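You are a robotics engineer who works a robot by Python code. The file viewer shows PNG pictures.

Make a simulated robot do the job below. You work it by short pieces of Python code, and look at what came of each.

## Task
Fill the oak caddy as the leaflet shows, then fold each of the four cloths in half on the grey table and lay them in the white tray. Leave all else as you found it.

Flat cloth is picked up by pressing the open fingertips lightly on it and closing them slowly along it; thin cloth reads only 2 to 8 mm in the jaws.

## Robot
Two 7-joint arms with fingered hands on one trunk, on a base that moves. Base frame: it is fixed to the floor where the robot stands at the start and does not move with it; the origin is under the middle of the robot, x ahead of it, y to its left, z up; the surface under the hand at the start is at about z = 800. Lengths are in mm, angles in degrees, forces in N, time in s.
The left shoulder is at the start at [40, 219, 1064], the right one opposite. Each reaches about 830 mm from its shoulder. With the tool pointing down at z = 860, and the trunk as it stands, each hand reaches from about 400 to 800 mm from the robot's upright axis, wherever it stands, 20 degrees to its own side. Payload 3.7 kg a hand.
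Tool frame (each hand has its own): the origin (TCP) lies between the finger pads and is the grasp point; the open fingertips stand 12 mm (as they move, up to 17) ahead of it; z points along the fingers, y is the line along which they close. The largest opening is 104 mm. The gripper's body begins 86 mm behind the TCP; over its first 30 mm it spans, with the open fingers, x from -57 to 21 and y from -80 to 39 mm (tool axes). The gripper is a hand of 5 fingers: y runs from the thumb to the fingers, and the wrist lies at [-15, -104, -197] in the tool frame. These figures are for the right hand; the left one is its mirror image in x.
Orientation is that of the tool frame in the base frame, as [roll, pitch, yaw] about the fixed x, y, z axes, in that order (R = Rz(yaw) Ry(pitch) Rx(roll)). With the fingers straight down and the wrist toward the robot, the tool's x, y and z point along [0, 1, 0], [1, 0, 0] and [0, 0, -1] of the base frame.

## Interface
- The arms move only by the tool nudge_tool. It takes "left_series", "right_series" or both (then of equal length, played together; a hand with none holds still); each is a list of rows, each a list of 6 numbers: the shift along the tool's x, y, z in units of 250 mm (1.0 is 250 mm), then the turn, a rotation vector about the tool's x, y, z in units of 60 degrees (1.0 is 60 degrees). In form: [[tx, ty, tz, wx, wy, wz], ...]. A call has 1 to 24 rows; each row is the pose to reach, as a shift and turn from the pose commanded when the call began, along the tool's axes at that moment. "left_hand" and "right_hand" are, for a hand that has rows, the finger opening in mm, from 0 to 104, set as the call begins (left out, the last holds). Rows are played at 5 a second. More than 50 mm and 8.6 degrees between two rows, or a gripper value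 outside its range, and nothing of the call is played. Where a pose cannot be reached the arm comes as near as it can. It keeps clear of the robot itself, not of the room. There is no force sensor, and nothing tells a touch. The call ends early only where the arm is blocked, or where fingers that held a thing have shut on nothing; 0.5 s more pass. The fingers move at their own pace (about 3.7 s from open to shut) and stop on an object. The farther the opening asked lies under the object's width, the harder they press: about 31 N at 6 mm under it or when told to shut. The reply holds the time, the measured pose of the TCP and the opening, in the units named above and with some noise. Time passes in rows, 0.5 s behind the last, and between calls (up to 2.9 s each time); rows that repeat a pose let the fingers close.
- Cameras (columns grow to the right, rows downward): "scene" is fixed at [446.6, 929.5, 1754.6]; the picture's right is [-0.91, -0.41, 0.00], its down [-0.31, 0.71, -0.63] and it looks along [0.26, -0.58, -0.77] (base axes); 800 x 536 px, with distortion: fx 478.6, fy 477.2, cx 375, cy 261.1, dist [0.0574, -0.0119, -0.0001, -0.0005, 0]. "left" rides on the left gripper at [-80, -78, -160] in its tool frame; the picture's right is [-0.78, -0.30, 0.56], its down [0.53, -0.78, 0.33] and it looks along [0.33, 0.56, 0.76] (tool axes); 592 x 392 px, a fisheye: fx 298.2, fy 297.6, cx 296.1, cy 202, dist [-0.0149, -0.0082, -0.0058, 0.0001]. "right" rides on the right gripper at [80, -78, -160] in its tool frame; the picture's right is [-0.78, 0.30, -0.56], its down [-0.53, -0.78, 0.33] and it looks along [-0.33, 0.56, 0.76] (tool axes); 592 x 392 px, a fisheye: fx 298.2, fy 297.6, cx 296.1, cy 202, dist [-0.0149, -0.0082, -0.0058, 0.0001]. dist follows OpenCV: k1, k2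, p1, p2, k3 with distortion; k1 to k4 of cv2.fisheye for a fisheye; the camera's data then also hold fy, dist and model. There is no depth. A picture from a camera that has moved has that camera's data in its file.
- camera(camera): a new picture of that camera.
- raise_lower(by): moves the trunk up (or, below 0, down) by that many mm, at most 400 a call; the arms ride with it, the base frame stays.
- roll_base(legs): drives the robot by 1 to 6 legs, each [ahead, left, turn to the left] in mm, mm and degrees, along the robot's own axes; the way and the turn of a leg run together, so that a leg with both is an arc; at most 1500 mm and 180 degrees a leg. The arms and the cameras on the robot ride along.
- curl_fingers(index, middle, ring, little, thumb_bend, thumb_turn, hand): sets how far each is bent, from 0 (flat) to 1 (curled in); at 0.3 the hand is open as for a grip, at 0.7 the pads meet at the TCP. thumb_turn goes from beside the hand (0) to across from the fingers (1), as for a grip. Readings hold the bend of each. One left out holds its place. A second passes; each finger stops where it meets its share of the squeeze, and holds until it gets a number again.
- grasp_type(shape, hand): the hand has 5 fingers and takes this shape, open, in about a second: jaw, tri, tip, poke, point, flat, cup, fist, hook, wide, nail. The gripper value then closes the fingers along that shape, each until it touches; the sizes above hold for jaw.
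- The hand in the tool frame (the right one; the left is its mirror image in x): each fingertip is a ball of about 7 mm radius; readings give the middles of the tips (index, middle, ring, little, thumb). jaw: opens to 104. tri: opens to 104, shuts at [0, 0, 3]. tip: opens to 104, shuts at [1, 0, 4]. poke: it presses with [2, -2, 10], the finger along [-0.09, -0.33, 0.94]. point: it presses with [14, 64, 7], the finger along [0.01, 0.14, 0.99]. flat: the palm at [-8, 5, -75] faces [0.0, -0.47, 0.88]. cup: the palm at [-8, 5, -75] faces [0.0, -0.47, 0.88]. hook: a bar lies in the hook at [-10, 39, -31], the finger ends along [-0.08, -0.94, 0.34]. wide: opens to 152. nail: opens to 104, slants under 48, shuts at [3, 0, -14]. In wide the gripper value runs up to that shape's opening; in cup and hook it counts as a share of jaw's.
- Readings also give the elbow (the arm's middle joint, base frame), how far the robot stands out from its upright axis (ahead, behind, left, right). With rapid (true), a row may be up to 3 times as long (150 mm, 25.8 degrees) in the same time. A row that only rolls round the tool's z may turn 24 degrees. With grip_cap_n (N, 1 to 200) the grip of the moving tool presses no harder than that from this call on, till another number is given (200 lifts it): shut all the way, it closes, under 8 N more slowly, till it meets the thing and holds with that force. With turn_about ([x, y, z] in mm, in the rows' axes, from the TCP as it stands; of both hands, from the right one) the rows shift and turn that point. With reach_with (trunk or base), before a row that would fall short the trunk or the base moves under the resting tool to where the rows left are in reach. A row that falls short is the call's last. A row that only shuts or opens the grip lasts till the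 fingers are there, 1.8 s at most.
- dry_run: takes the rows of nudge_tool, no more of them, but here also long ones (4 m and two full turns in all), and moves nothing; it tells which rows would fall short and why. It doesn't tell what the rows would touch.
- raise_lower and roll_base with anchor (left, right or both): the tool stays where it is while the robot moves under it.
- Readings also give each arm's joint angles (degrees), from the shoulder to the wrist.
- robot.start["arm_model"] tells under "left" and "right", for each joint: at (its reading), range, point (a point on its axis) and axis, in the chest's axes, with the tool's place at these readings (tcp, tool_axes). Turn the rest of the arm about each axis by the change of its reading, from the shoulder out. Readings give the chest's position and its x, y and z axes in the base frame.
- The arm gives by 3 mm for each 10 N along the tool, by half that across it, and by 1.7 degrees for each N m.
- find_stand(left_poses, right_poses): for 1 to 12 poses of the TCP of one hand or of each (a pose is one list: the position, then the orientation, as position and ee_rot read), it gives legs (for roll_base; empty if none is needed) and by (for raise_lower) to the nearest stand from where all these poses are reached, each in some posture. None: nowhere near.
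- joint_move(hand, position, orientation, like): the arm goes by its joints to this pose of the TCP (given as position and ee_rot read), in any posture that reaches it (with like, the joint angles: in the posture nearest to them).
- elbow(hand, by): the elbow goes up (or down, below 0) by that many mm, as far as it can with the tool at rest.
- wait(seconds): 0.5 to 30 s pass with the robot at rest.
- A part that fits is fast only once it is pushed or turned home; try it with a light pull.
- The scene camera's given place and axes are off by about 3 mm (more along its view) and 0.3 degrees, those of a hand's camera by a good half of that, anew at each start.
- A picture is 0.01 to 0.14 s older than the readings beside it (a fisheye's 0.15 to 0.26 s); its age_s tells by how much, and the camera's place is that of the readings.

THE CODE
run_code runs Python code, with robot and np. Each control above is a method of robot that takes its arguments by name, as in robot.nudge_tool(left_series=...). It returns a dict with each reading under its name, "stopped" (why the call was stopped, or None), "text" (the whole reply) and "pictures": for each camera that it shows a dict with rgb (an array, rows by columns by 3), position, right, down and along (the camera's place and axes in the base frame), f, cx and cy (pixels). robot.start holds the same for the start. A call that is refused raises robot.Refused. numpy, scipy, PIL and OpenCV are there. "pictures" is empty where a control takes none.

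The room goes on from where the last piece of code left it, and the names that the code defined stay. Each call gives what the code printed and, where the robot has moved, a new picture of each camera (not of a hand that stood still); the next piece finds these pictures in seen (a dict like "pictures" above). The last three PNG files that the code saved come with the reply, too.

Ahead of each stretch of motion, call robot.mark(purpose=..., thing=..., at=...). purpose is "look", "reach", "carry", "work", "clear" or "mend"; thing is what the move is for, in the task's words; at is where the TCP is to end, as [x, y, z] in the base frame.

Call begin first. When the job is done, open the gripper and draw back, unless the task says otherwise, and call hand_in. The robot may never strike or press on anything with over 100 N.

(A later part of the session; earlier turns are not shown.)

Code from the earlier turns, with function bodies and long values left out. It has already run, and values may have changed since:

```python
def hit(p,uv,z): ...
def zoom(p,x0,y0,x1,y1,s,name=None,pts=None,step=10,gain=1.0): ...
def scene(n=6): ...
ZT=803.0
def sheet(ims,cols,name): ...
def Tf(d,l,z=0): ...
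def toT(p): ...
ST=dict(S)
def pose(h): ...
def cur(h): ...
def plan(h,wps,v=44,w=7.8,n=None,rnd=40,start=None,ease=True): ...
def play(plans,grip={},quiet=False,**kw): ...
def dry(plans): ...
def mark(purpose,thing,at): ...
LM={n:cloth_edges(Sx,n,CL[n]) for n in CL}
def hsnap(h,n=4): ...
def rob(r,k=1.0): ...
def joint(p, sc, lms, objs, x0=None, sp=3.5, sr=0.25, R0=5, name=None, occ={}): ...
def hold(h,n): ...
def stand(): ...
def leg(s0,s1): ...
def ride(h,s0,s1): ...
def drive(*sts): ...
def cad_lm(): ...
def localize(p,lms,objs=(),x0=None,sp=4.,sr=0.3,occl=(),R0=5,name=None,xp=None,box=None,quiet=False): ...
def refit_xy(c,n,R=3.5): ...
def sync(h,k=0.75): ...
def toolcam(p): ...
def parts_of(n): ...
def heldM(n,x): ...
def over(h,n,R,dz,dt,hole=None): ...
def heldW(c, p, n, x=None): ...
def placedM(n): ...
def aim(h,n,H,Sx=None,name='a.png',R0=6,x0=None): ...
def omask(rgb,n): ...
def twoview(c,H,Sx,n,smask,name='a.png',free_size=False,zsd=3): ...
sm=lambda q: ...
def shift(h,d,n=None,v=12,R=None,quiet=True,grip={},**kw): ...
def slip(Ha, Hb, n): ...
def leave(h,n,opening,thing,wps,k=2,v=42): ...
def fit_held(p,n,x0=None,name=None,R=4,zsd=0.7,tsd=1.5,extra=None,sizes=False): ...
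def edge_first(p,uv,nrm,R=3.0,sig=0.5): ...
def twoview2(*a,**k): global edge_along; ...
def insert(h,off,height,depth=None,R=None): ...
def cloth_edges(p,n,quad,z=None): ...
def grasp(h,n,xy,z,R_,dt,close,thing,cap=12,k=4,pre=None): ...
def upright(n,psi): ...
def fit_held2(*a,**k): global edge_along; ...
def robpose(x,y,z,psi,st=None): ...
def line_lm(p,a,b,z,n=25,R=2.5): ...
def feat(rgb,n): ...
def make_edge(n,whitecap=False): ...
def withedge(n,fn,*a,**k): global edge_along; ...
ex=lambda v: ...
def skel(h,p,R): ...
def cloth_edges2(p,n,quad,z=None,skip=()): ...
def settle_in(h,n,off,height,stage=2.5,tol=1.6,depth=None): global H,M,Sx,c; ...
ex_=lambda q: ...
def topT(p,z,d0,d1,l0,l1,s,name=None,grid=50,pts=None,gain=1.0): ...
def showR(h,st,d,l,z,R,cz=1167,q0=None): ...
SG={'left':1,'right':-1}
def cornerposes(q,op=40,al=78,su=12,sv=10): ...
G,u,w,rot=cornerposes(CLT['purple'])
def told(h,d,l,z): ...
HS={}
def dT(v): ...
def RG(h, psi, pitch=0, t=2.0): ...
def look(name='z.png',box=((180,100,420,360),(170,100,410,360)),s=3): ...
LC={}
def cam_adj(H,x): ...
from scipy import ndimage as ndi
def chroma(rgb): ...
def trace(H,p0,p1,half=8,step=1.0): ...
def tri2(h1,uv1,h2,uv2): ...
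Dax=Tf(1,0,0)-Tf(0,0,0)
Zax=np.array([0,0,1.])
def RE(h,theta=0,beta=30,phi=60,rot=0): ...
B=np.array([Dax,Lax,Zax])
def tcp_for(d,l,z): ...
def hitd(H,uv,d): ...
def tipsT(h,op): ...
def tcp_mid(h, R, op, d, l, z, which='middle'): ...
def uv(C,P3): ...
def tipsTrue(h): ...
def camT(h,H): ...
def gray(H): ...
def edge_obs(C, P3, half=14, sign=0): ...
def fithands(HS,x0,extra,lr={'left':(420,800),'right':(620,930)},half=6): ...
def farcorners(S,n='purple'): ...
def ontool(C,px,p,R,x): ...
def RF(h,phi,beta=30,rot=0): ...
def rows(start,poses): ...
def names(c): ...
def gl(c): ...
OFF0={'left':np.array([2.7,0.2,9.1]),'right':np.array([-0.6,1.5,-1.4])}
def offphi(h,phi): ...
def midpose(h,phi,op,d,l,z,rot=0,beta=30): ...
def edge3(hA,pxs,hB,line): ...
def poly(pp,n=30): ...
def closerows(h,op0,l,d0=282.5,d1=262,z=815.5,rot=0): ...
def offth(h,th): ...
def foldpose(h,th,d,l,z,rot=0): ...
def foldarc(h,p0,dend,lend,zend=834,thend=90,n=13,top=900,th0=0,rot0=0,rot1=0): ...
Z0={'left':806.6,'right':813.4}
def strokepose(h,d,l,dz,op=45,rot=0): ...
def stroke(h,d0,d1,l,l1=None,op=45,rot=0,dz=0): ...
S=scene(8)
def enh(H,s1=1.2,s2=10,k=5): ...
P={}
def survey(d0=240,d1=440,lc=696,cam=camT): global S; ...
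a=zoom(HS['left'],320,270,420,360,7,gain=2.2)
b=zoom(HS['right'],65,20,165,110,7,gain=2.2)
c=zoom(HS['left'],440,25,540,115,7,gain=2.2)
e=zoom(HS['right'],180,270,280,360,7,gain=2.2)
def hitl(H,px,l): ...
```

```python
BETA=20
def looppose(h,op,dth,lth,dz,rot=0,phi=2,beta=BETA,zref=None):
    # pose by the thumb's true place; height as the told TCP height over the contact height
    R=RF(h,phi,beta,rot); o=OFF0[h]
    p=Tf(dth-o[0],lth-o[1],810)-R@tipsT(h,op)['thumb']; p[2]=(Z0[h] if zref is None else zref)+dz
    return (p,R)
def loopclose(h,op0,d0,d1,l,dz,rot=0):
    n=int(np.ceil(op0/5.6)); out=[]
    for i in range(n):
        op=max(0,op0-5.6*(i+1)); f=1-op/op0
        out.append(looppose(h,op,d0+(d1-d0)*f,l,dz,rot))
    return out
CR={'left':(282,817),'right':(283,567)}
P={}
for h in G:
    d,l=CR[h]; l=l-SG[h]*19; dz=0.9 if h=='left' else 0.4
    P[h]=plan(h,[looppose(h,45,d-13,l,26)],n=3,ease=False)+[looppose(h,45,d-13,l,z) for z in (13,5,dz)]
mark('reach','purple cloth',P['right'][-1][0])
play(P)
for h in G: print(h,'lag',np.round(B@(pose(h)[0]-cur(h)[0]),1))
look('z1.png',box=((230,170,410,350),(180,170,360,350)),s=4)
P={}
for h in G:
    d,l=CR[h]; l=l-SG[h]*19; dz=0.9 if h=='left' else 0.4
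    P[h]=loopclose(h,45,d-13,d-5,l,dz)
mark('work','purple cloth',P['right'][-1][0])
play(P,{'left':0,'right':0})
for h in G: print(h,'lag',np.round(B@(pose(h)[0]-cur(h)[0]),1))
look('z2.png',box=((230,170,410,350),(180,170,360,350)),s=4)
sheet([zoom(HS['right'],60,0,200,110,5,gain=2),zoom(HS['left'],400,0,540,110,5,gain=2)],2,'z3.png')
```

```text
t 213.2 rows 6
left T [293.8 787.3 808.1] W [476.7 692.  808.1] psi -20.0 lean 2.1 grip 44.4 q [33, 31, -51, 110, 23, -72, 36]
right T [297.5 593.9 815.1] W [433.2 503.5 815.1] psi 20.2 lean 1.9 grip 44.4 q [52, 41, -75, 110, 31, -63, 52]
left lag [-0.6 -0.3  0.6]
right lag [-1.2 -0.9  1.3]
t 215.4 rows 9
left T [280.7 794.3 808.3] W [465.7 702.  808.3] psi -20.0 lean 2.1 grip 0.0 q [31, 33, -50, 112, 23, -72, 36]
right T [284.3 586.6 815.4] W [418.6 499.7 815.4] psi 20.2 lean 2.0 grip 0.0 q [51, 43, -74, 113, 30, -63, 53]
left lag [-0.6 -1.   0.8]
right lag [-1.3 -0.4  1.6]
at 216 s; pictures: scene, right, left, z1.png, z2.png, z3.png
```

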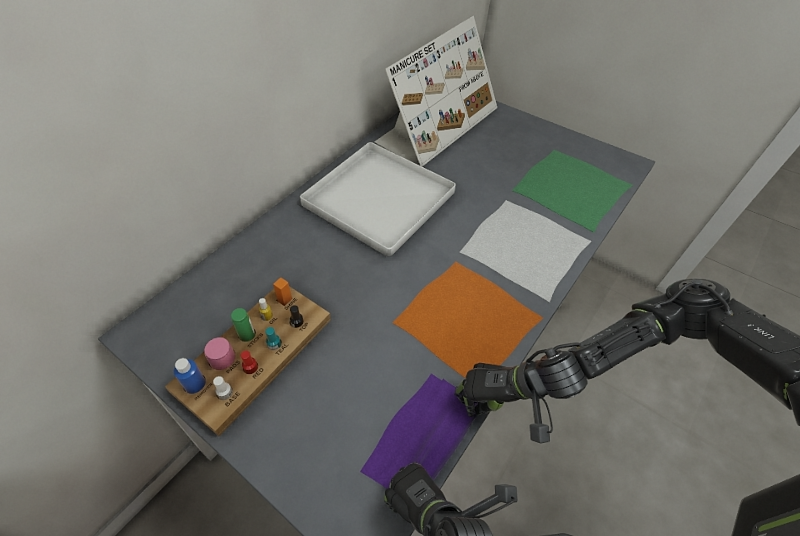

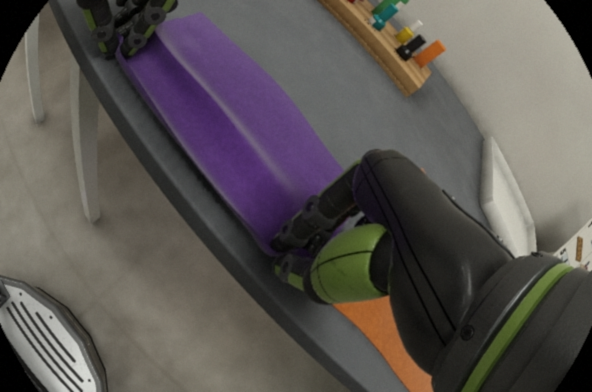

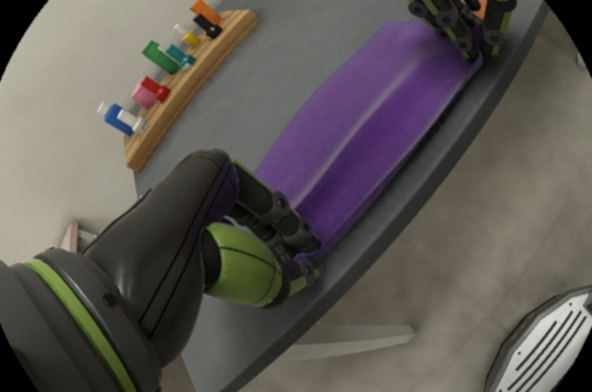

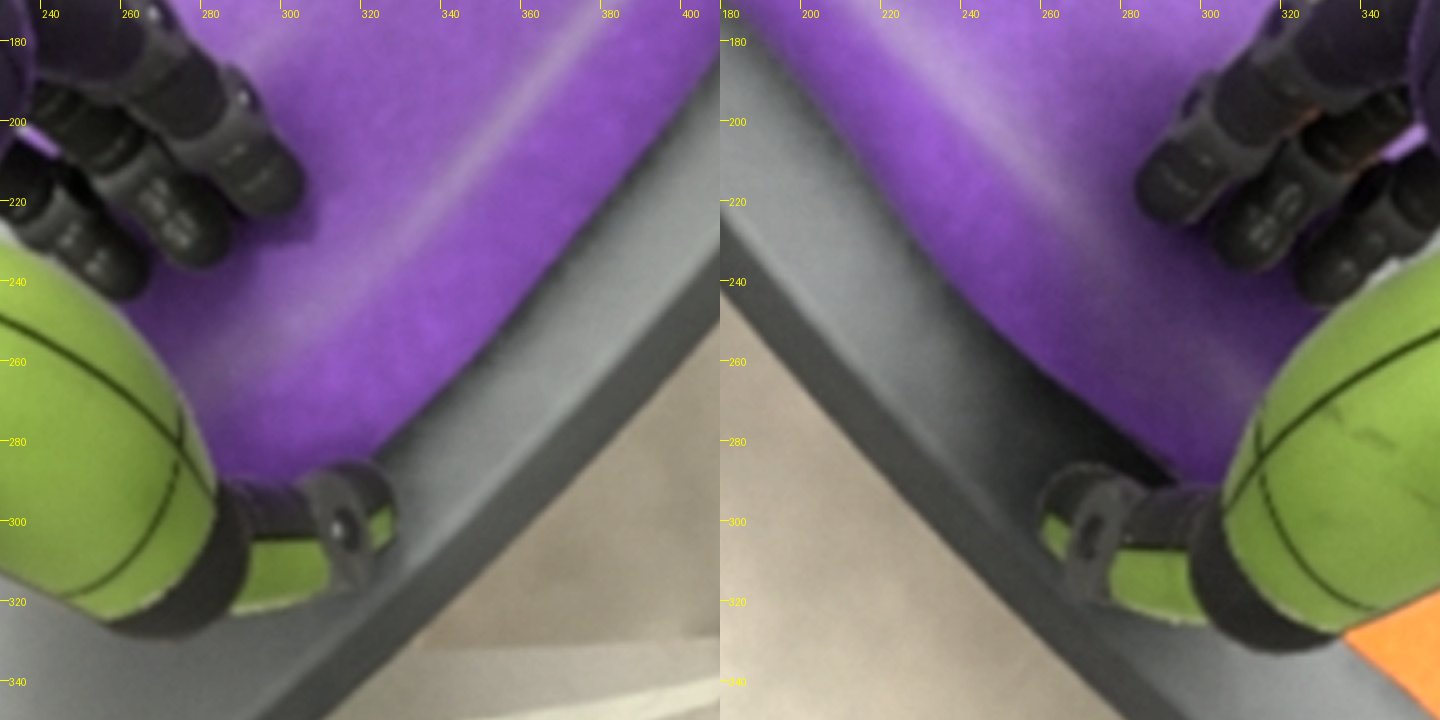

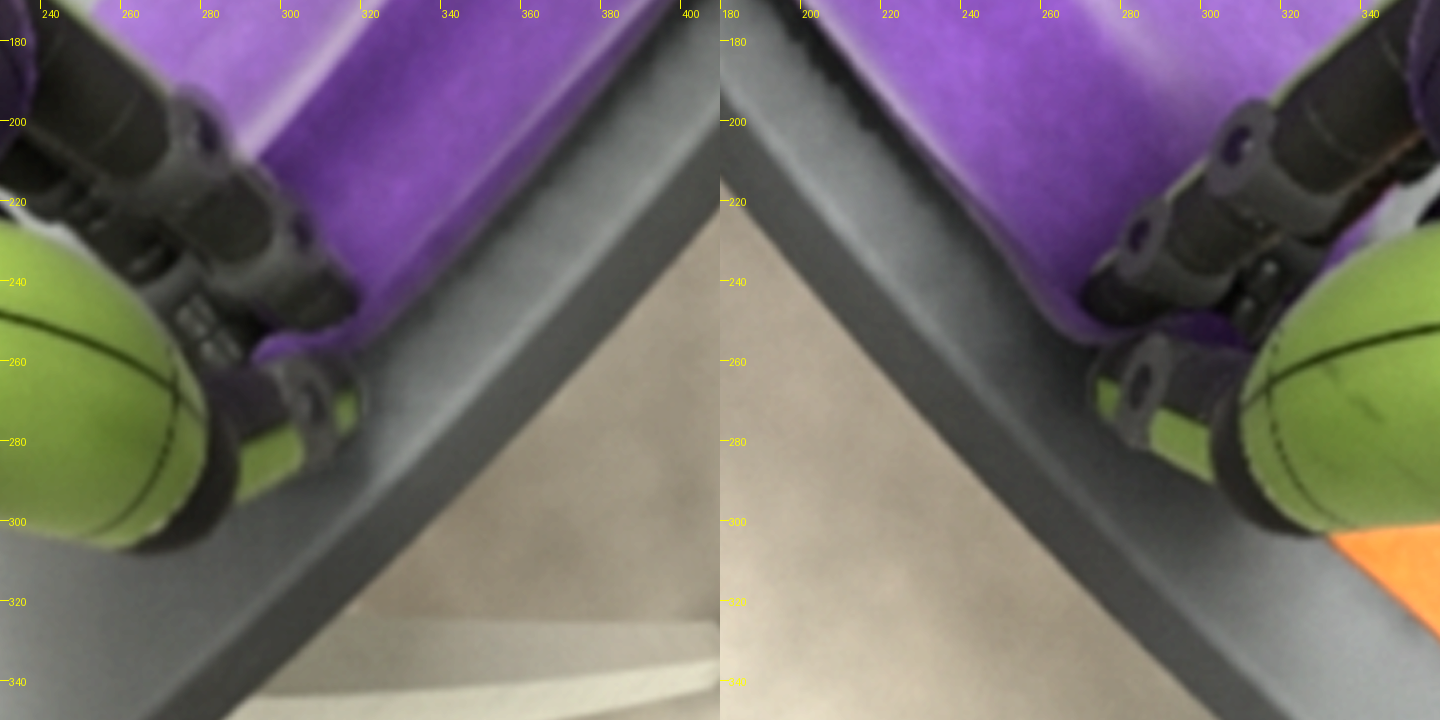

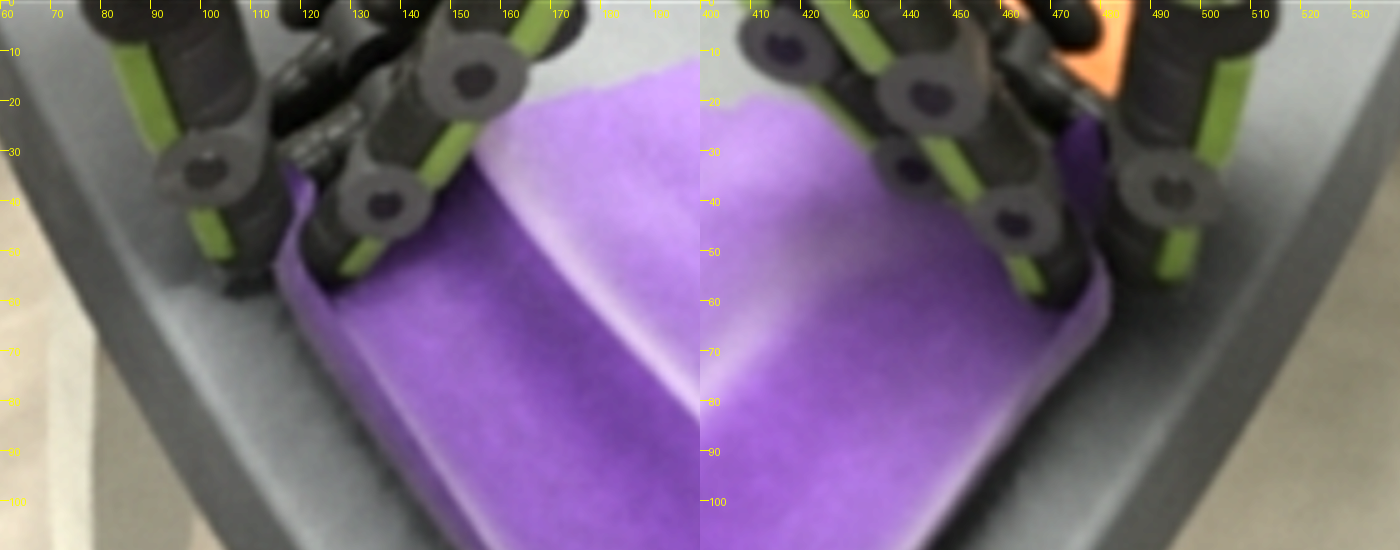

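```python
P={}
for h in G:
    p,R=cur(h); P[h]=[(p+Dax*a+Zax*b,R) for a,b in ((0,6),(3,18),(10,35))]
mark('carry','purple cloth',P['right'][-1][0])
play(P)
look('z2.png',box=((200,120,440,360),(150,120,390,360)),s=3)
S=scene(6); topT(S,ZT,200,450,520,880,3,'top.png',gain=2.2)
```

```text
t 216.7 rows 3
left T [290.7 794.1 841. ] W [475.4 699.4 841. ] psi -19.9 lean 1.9 grip 0.0 q [35, 32, -48, 114, 27, -77, 36]
right T [294.4 587.5 847.9] W [428.7 498.1 847.9] psi 19.9 lean 1.9 grip 0.0 q [55, 43, -73, 114, 34, -67, 52]
at 217 s; pictures: scene, right, left, z2.png, top.png
```

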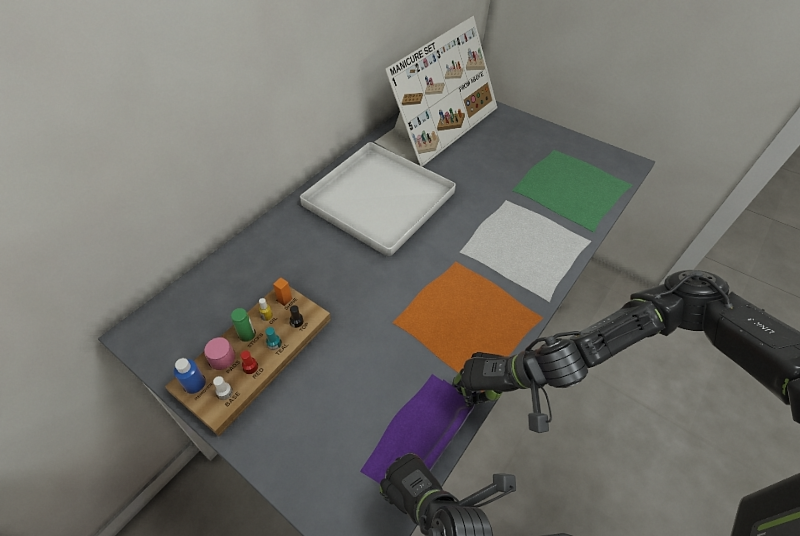

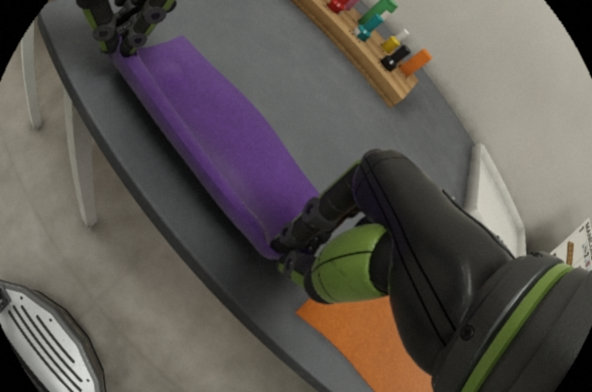

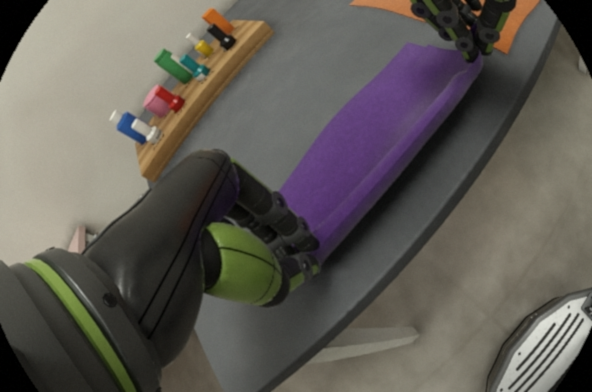

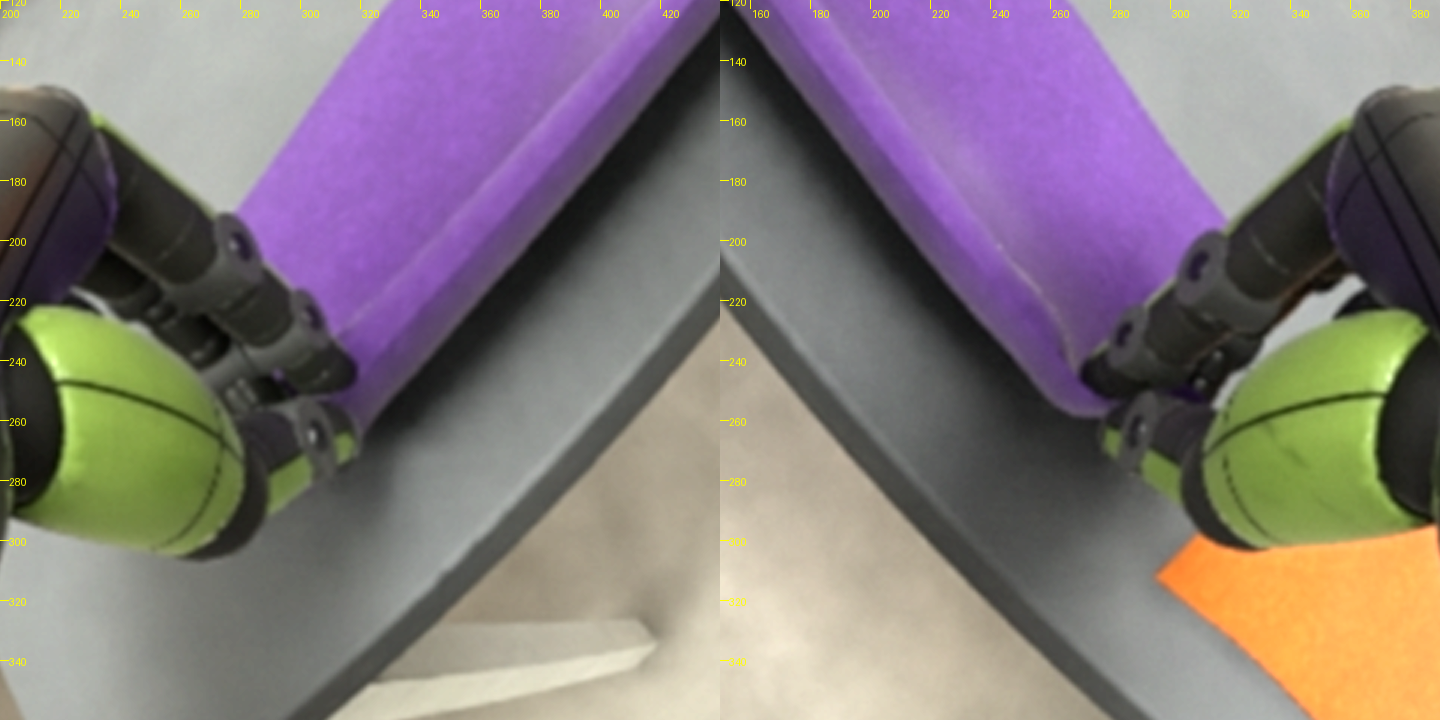

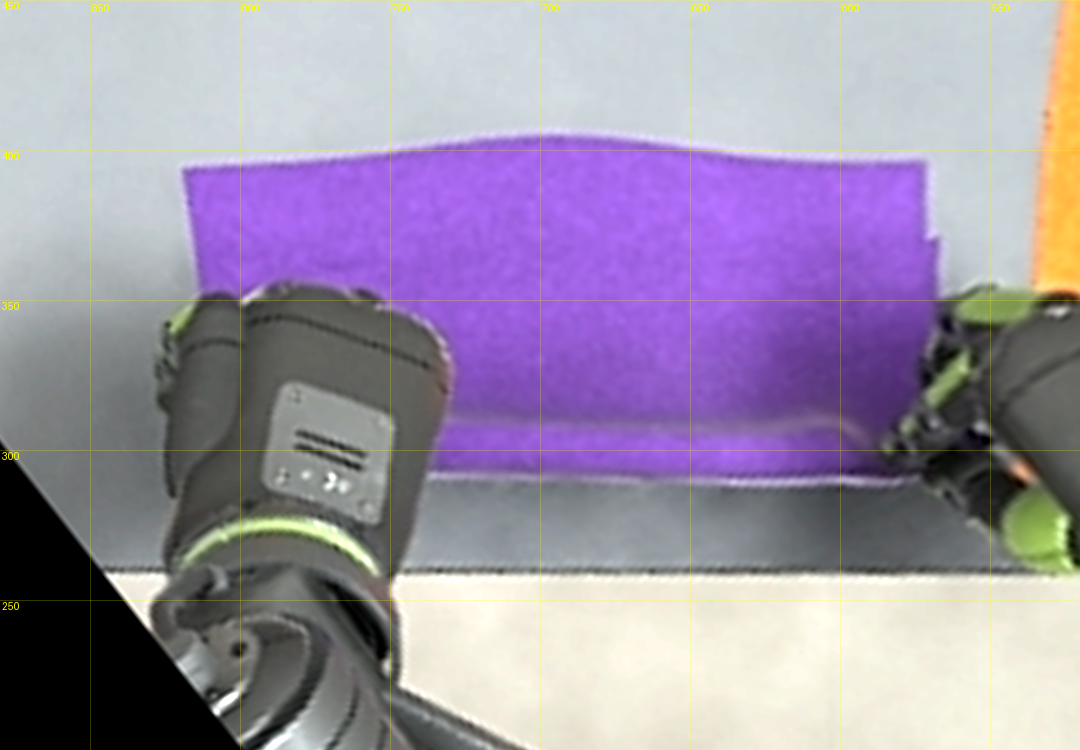

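```python
sheet([zoom(HS['right'],70,0,200,100,5.5,gain=2.6),zoom(HS['left'],410,0,540,100,5.5,gain=2.6),zoom(HS['left'],260,210,350,300,7.9,gain=3),zoom(HS['right'],240,210,330,300,7.9,gain=3)],2,'z3.png')
print(ST['left_fingertips'],ST['right_fingertips'],ST['left_bend'],ST['right_bend'])
```

```text
[[-7.0, 4.8, 5.3], [10.3, 1.3, 3.3], [28.5, 0.3, 0.8], [42.1, 2.5, -12.8], [-1.4, -7.6, 2.9]] [[6.8, 3.9, 5.3], [-10.4, 9.6, 1.9], [-27.4, 1.1, -0.3], [-41.8, 3.0, -12.1], [-2.3, -4.0, 1.8]] [0.7, 0.72, 0.72, 0.72, 0.69, 1.0] [0.67, 0.69, 0.72, 0.72, 0.71, 1.0]
at 217 s; pictures: z3.png
```

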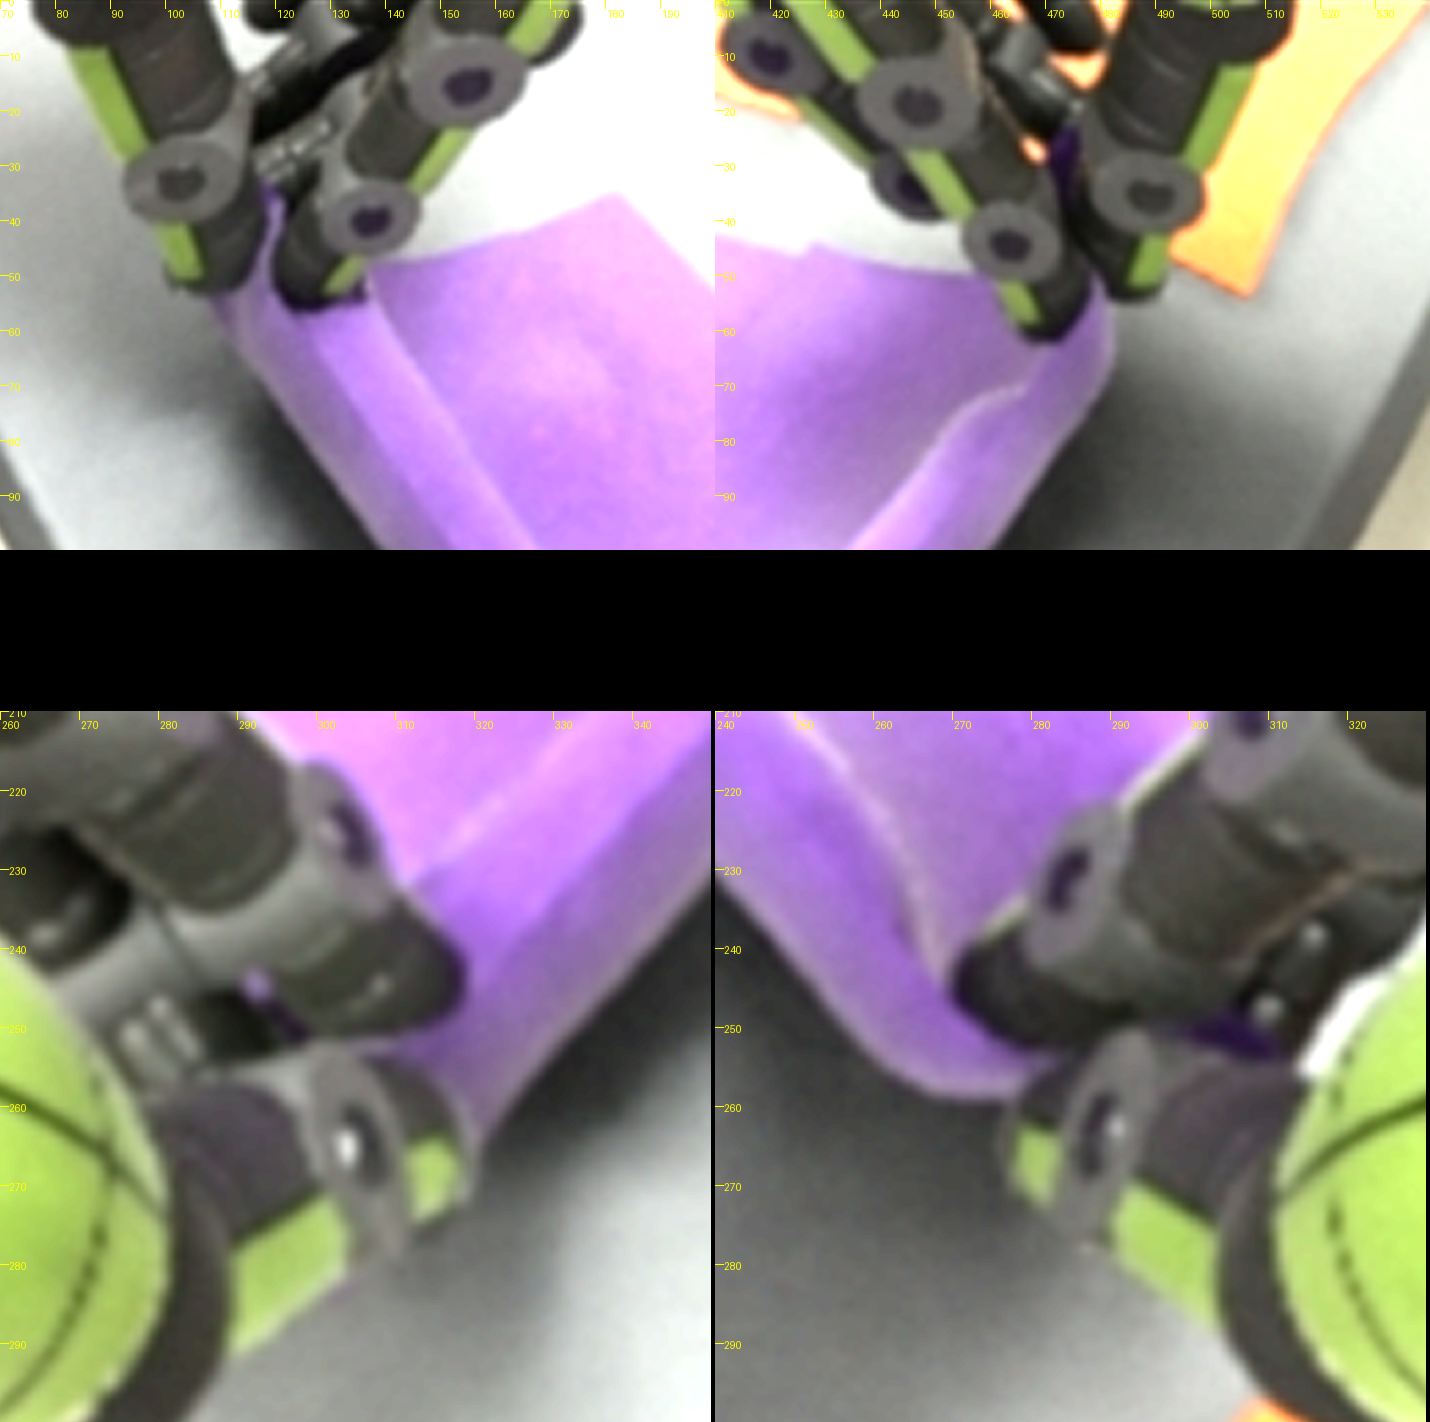

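```python
for h in G: sync(h)
P={}
for h in G:
    p,R=cur(h); t=toT(p+B.T@OFF0[h])
    P[h]=plan(h,[(told(h,378,t[1],925),RF(h,8,BETA)),(told(h,385,t[1],985),RF(h,14,BETA))],v=30)
n=max(len(v) for v in P.values()); print(n)
mark('carry','purple cloth',P['right'][-1][0])
play(P)
look('z2.png',box=((200,0,560,360),(40,0,400,360)),s=2)
S=scene(4); zoom(S,330,300,520,500,4,'s.png',gain=1.8)
print([np.round(toT(x)) for x in LM['leaf'][0][::12]])
```

```text
8
t 218.8 rows 8
left T [382.7 794.1 979.4] W [564.6 677.  979.4] psi -20.0 lean 14.1 grip 0.0 q [51, 29, -42, 107, 34, -77, 30]
right T [385.7 587.1 987.6] W [517.1 475.4 987.6] psi 20.2 lean 14.1 grip 0.0 q [69, 41, -66, 107, 43, -65, 44]
[array([800.,  -5., 804.]), array([ 788., -188.,  804.]), array([ 776., -371.,  804.])]
at 220 s; pictures: scene, right, left, z2.png, s.png
```

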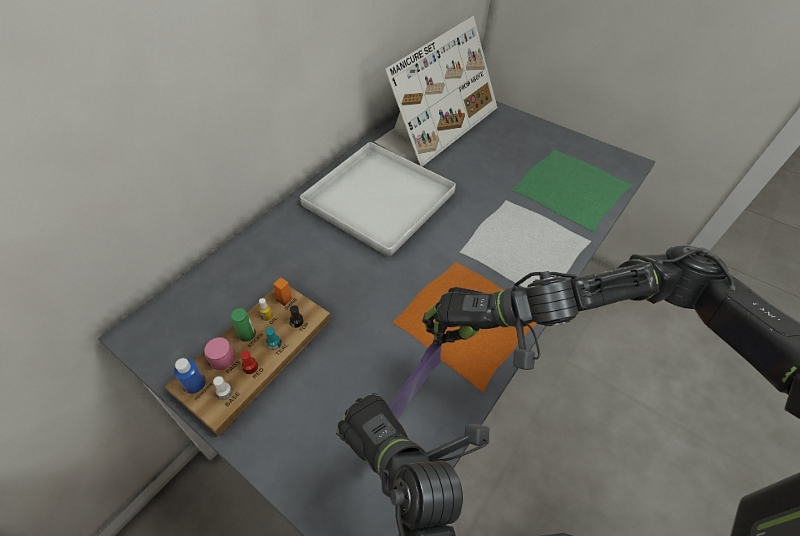

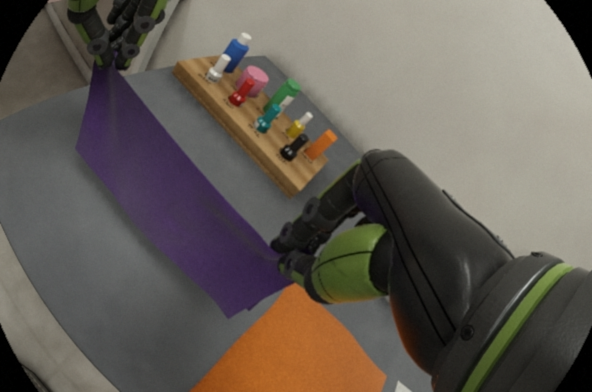

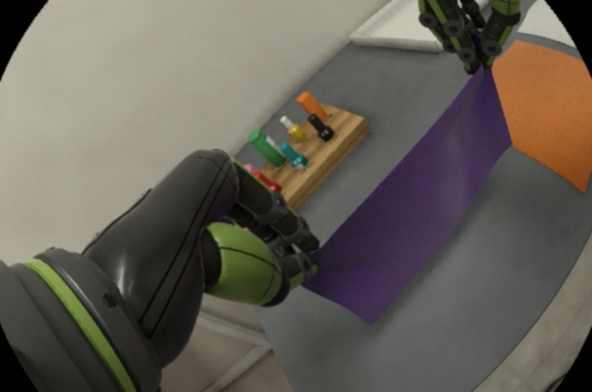

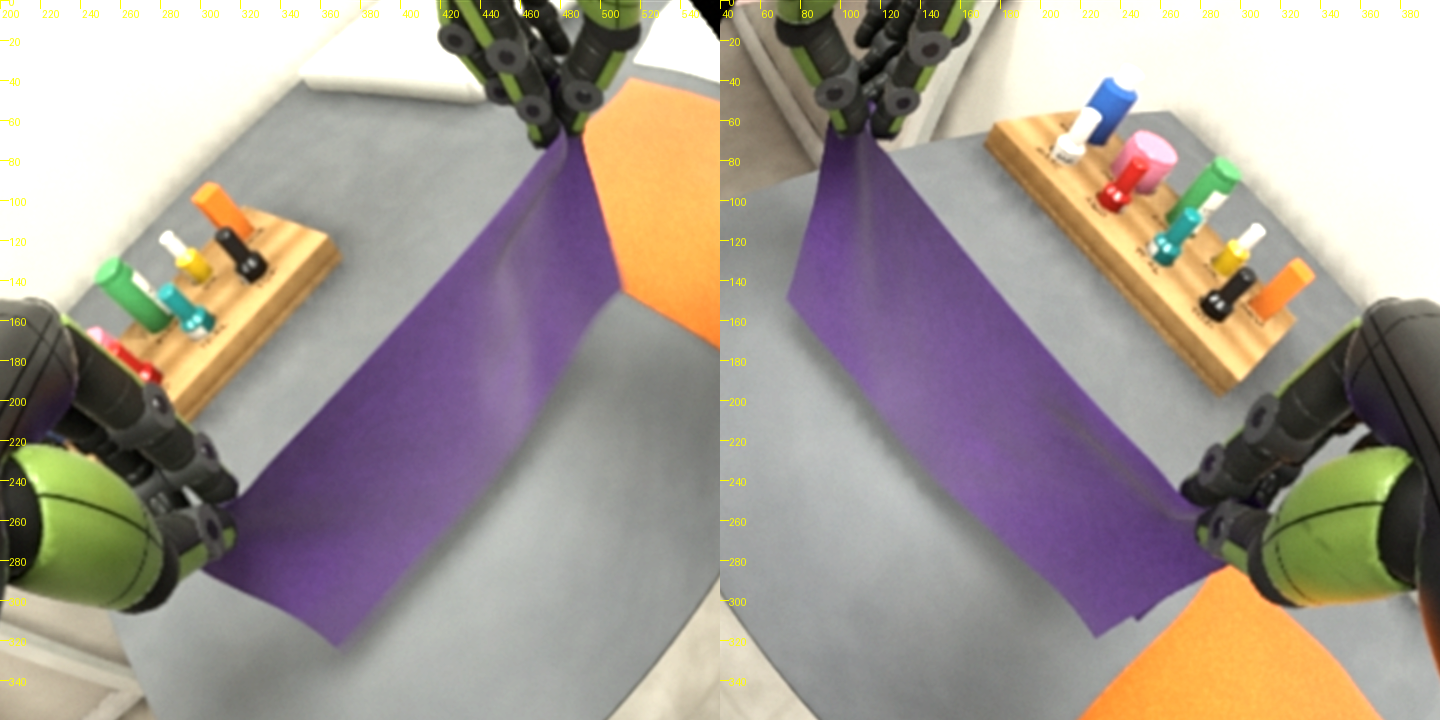

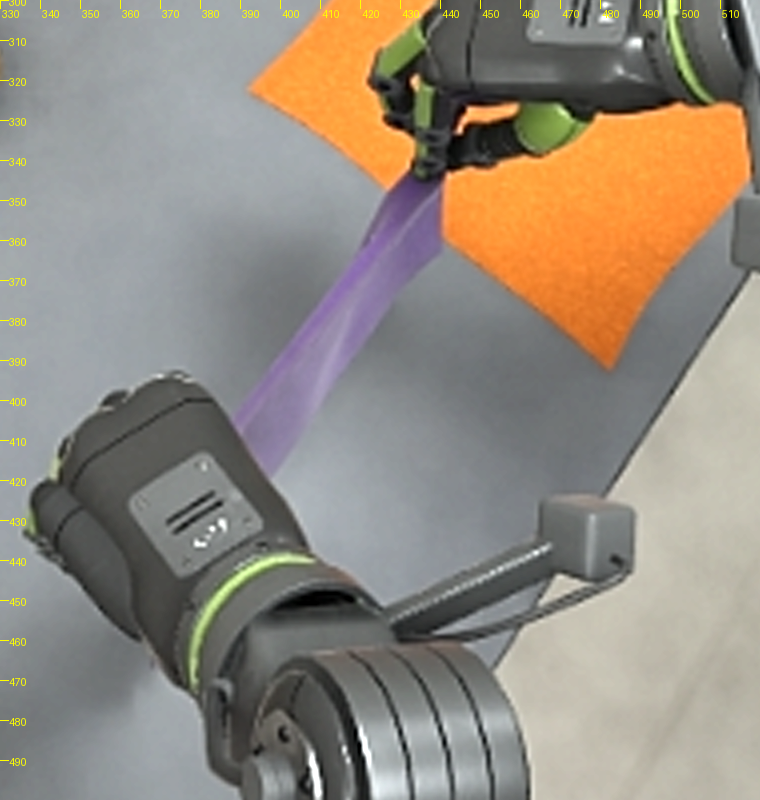

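```python
OFF={h:offphi(h,14) for h in G}
for h in G: LC[h]=camT(h,HS[h])
print(tri2('left',(369,324),'right',(73,149)), tri2('left',(511,146),'right',(228,318)))
print('leaflet top-left',hitl(S,(386,68),-12))
st=(130,215,0)
for h in ('left','right'):
    for d,z,phi in ((935,985,40),(935,940,40),(925,925,40),(895,905,32),(850,865,18),(815,818,2),(845,818,2),(690,818,2)):
        print(d,z,phi,end=' '); showR(h,st,d,215+SG[h]*103,z,RF(h,phi,BETA))
```

```text
(array([380.3, 814.9, 854.7]), np.float64(2.5)) (array([393.7, 566.3, 849.2]), np.float64(1.6))
leaflet top-left [ 967.8  -12.  1048. ]
935 985 40  l (805,103) err 0 0 mg 37 [ 75.  16. -75.  40.  53. -10.  20.] elb [340. 286. -72.] wr [616. 188. -98.] cam [ 625.   83. 1057.]
935 940 40  l (805,103) err 0 0 mg 31 [ 75.  13. -85.  34.  49.  -1.  32.] elb [341. 271. -80.] wr [ 616.  188. -143.] cam [ 625.   83. 1012.]
925 925 40  l (795,103) err 0 0 mg 35 [ 70.  15. -75.  38.  35.  -4.  36.] elb [ 333.  280. -102.] wr [ 606.  188. -158.] cam [615.  83. 997.]
895 905 32  l (765,103) err 0 0 mg 41 [ 67.  19. -71.  49.  40. -17.  29.] elb [ 324.  303. -111.] wr [ 589.  183. -150.] cam [596.  79. 999.]
850 865 18  l (720,103) err 0 0 mg 43 [ 66.  21. -71.  56.  47. -33.  23.] elb [ 319.  313. -116.] wr [ 574.  172. -147.] cam [576.  70. 993.]
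815 818 2  l (685,103) err 0 0 mg 38 [ 67.  16. -72.  49.  57. -45.  15.] elb [ 327.  287. -114.] wr [ 586.  155. -155.] cam [579.  56. 975.]
845 818 2  l (715,103) err 0 0 mg 26 [ 70.   7. -70.  29.  65. -42.   0.] elb [ 339.  238. -101.] wr [ 616.  155. -155.] cam [609.  56. 975.]
690 818 2  l (560,103) err 0 0 mg 51 [ 59.  35. -75.  92.  40. -56.  43.] elb [ 276.  382. -132.] wr [ 461.  155. -155.] cam [454.  56. 975.]
935 985 40  r (805,-103) err 0 0 mg 37 [ 81.  16. -93.  40.  34.  -5.  56.] elb [ 345. -289.  -47.] wr [ 616. -188.  -98.] cam [ 625.  -83. 1057.]
935 940 40  r (805,-103) err 0 0 mg 30 [ 75.  13. -88.  33.  17.  -1.  66.] elb [ 343. -272.  -77.] wr [ 616. -188. -143.] cam [ 625.  -83. 1012.]
925 925 40  r (795,-103) err 0 0 mg 35 [ 72.  15. -82.  38.   8.  -3.  69.] elb [ 336. -283.  -94.] wr [ 606. -188. -158.] cam [615. -83. 997.]
895 905 32  r (765,-103) err 0 0 mg 42 [ 75.  20. -91.  49.  32. -12.  54.] elb [ 333. -309.  -79.] wr [ 589. -183. -150.] cam [596. -79. 999.]
850 865 18  r (720,-103) err 0 0 mg 44 [ 74.  22. -88.  56.  52. -27.  34.] elb [ 329. -319.  -84.] wr [ 575. -172. -147.] cam [576. -70. 993.]
815 818 2  r (685,-103) err 0 0 mg 39 [ 72.  17. -85.  49.  65. -41.  19.] elb [ 334. -292.  -93.] wr [ 586. -155. -156.] cam [579. -56. 975.]
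845 818 2  r (715,-103) err 0 0 mg 25 [ 73.   7. -81.  28.  75. -39.   2.] elb [ 343. -241.  -90.] wr [ 616. -155. -156.] cam [609. -56. 975.]
690 818 2  r (560,-103) err 0 0 mg 51 [ 70.  35. -90.  92.  43. -50.  51.] elb [ 292. -387.  -94.] wr [ 461. -155. -156.] cam [454. -56. 975.]
at 220 s; pictures: none, as the robot has not moved
```

```python
mark('carry','purple cloth',Tf(694,108,986))
drive((128,219,0))
print(stand())
for h in G: hsnap(h,1); HS[h]=hsnap(h,2)
S=scene(2)
for h in G: LC[h]=camT(h,HS[h])
sheet([topT(LC['left'],837,630,1000,200,400,2.2,None,grid=25,gain=1),topT(LC['right'],837,630,1000,30,230,2.2,None,grid=25,gain=1),topT(S,837,630,1000,30,400,2.2,None,grid=25,gain=1)],3,'top.png')
```

```text
t 223.7 stopped None stand [119.8 217.1   0.1] chest [173.3, 179.5, 1172.7]
left T [689.2 312.  978.8] W [744.4 134.7 978.8] psi -20.3 lean 14.1 grip 0.0 q [51, 29, -42, 107, 34, -77, 30]
right T [691.4 105.  987.3] W [696.2 -66.6 987.3] psi 20.1 lean 14.1 grip 0.0 q [68, 41, -66, 107, 43, -65, 44]
[119.8 217.1   0.1]
at 224 s; pictures: scene, right, left
```

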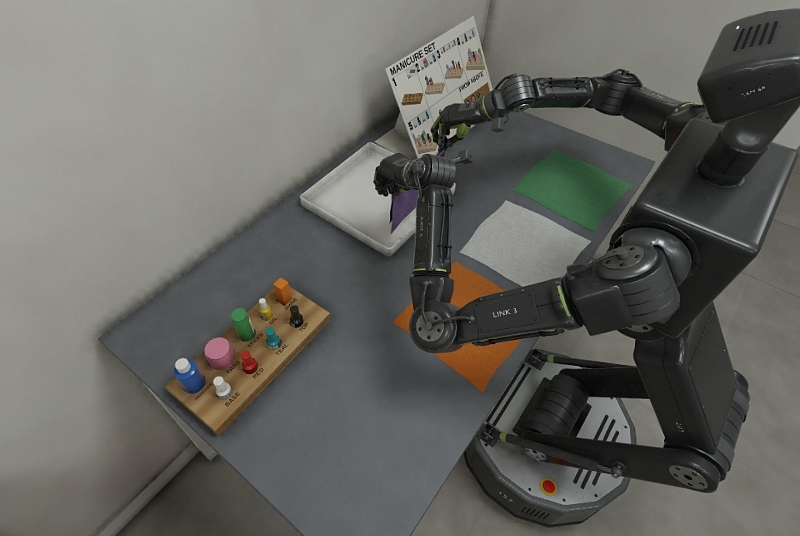

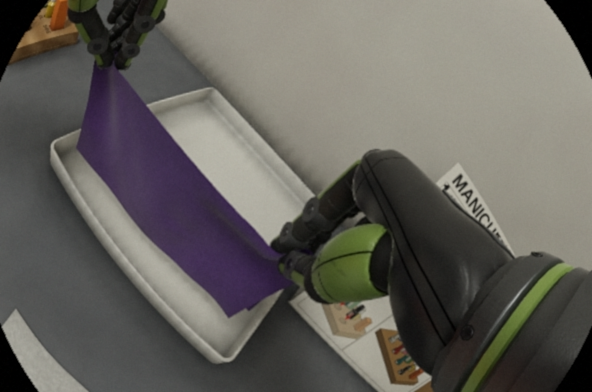

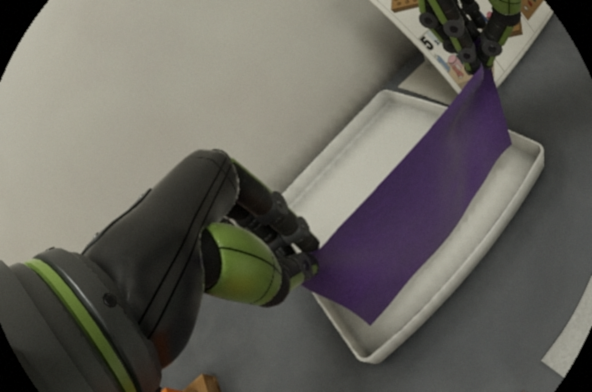

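```python
print(tri2('left',(372,363),'right',(51,146)), tri2('left',(544,149),'right',(224,363)))
ims=[topT(LC['left'],837,630,1000,30,400,2,None,grid=50,gain=1.2),topT(LC['right'],837,630,1000,30,400,2,None,grid=50,gain=1.2)]
sheet(ims,2,'tray.png')
sheet([zoom(HS['left'],350,70,450,170,7,gain=1.3),zoom(HS['right'],150,70,250,170,7,gain=1.3),zoom(HS['left'],320,280,420,380,7,gain=1.3),zoom(HS['right'],180,280,280,380,7,gain=1.3)],2,'z.png')
```

```text
(array([663.1, 359.4, 841.7]), np.float64(3.4)) (array([666.3,  53. , 827.7]), np.float64(0.6))
at 224 s; pictures: tray.png, z.png
```

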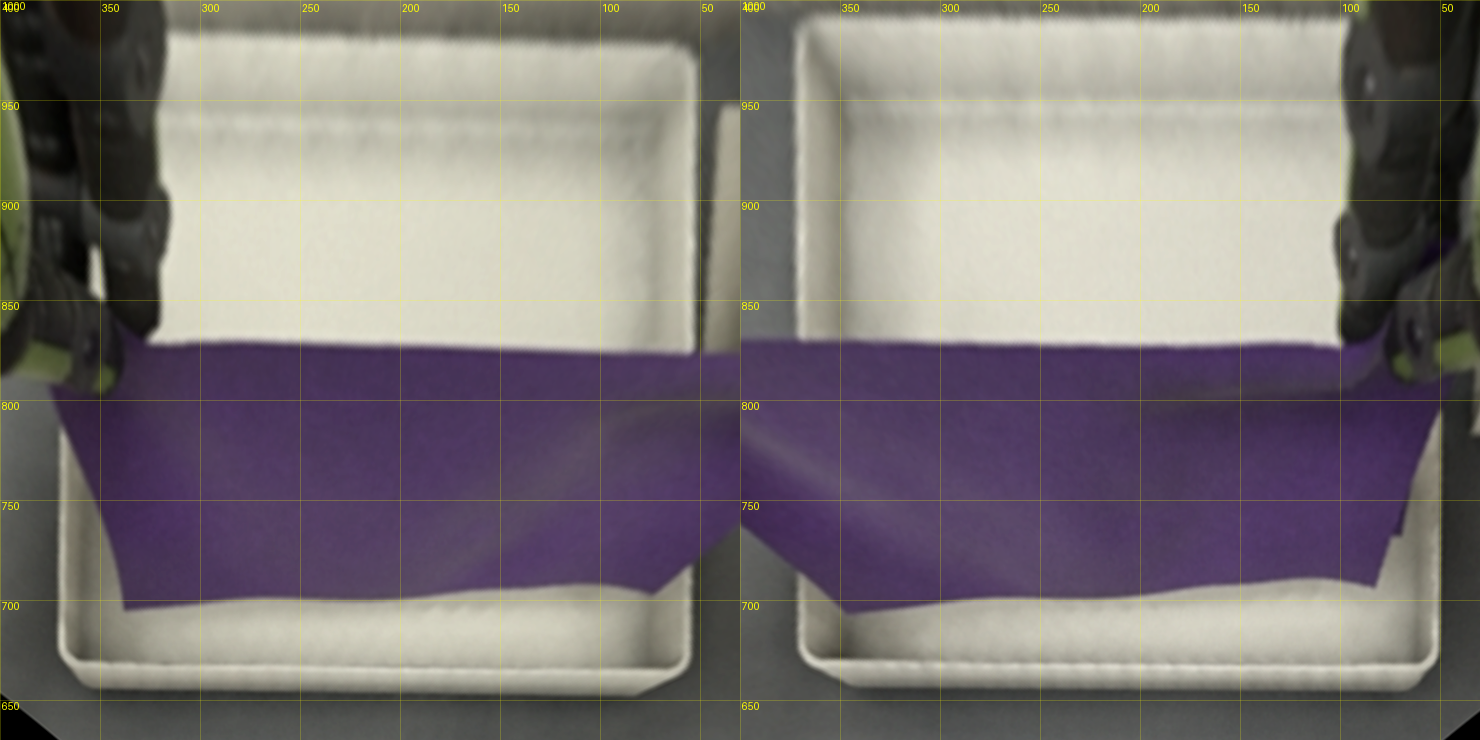

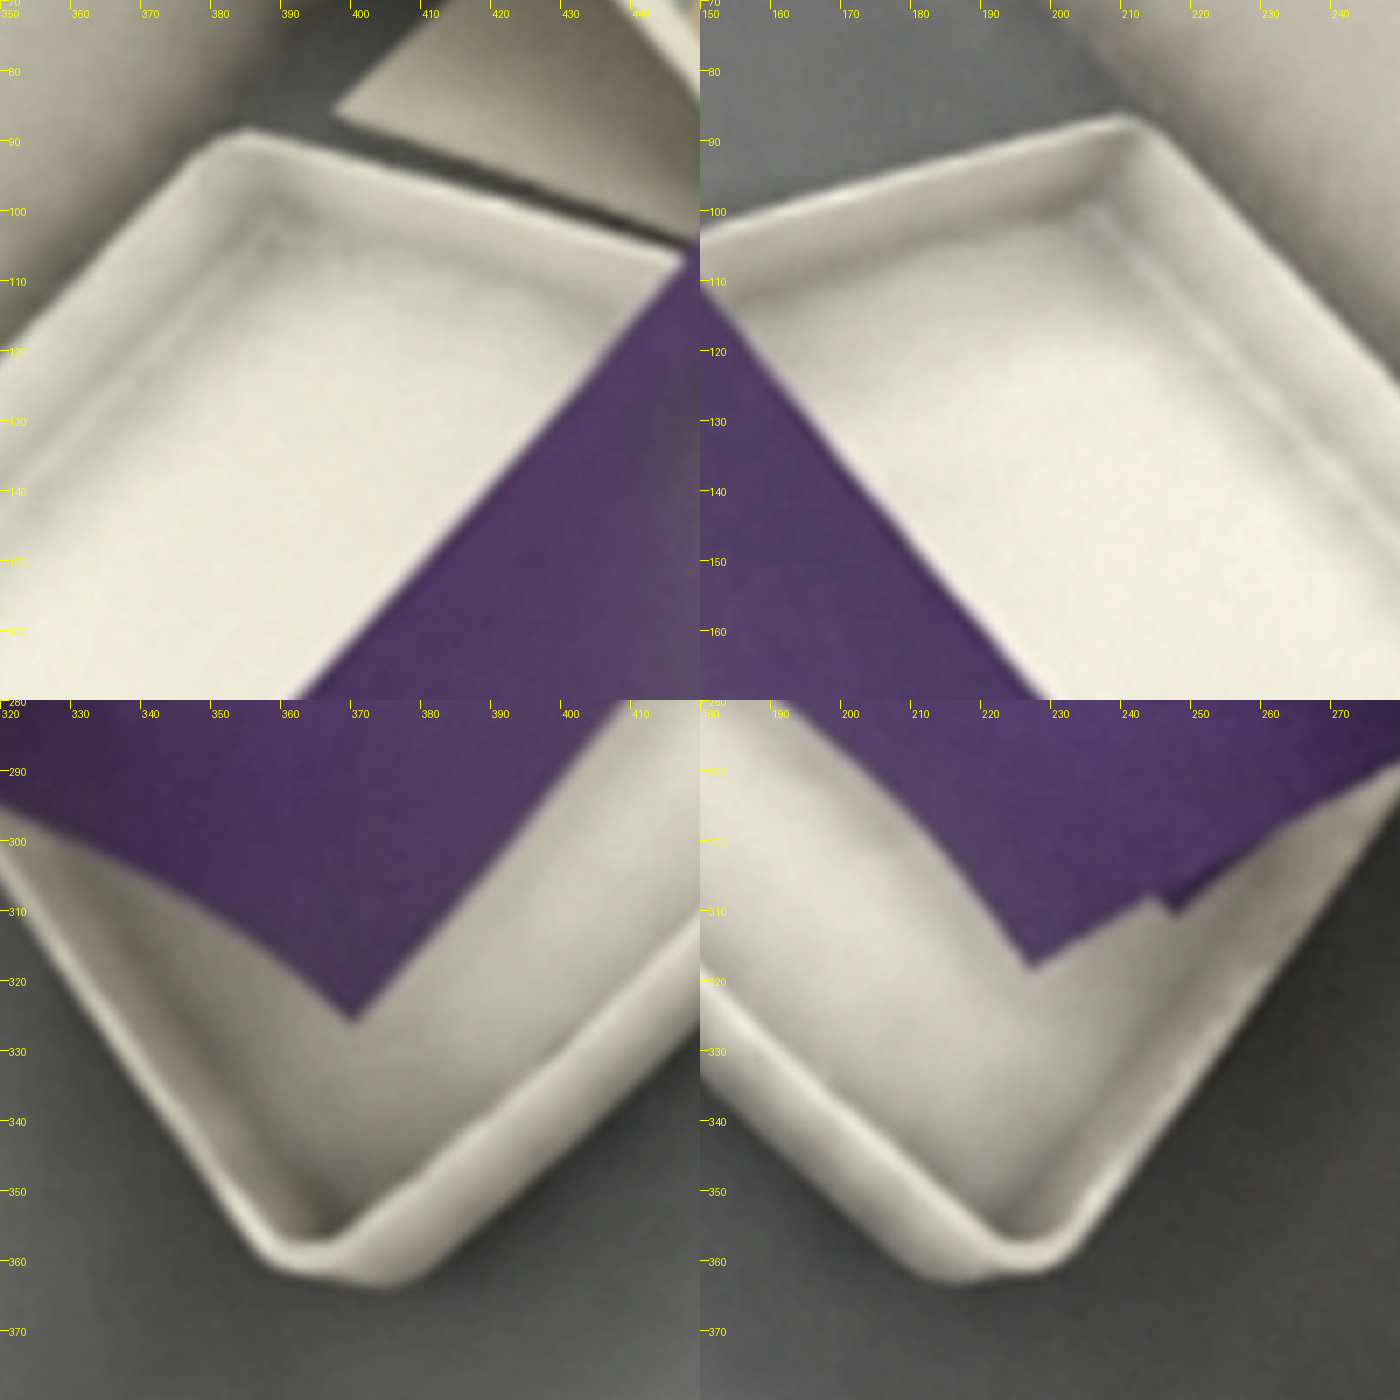

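```python
def tpose(h,d,l,z,phi,rot=0):
    o=offphi(h,phi); return (Tf(d-o[0],l-o[1],z-o[2]),RF(h,phi,BETA,rot))
def drape(h,l,x0,zf,phi0,start_from=None):
    # x0: where the free edge is to lie; zf: height of what it lands on
    a=phi0/45*10
    W=[(x0-a,160,phi0),(x0-a-2,146,phi0),(x0-a-10,134,phi0*0.93),(x0-29,121,phi0*0.8),(x0-52,104,phi0*0.63),(x0-76,81,phi0*0.46),(x0-97,55,phi0*0.29),(x0-111,36,phi0*0.13),(x0-116,27,0)]
    return [tpose(h,d,l,zf+z,max(ph,2)) for d,z,ph in W]
LT={'left':313.5,'right':108.5}
P={}
for h in G:
    Dp=drape(h,LT[h],938,806,45)
    P[h]=plan(h,[tpose(h,860,LT[h],985,36),Dp[0]],v=42,ease=True)+Dp[1:]
print({h:len(P[h]) for h in G}); dry(P)
for h in G:
    for i in (-9,-8,-7,-6): showR(h,stand(),*toT(P[h][i][0]),P[h][i][1])
```

```text
{'left': 15, 'right': 16}
Traceback (most recent call last):
  File "code140", line 13, in <module>
    print({h:len(P[h]) for h in G}); dry(P)
                                     ~~~^^^
  File "code16", line 69, in dry
    print(robot.dry_run(**a)['text'])
          ~~~~~~~~~~~~~^^^^^
Refused: give rows for one hand, or as many for the one as for the other
at 224 s; pictures: none, as the robot has not moved
```

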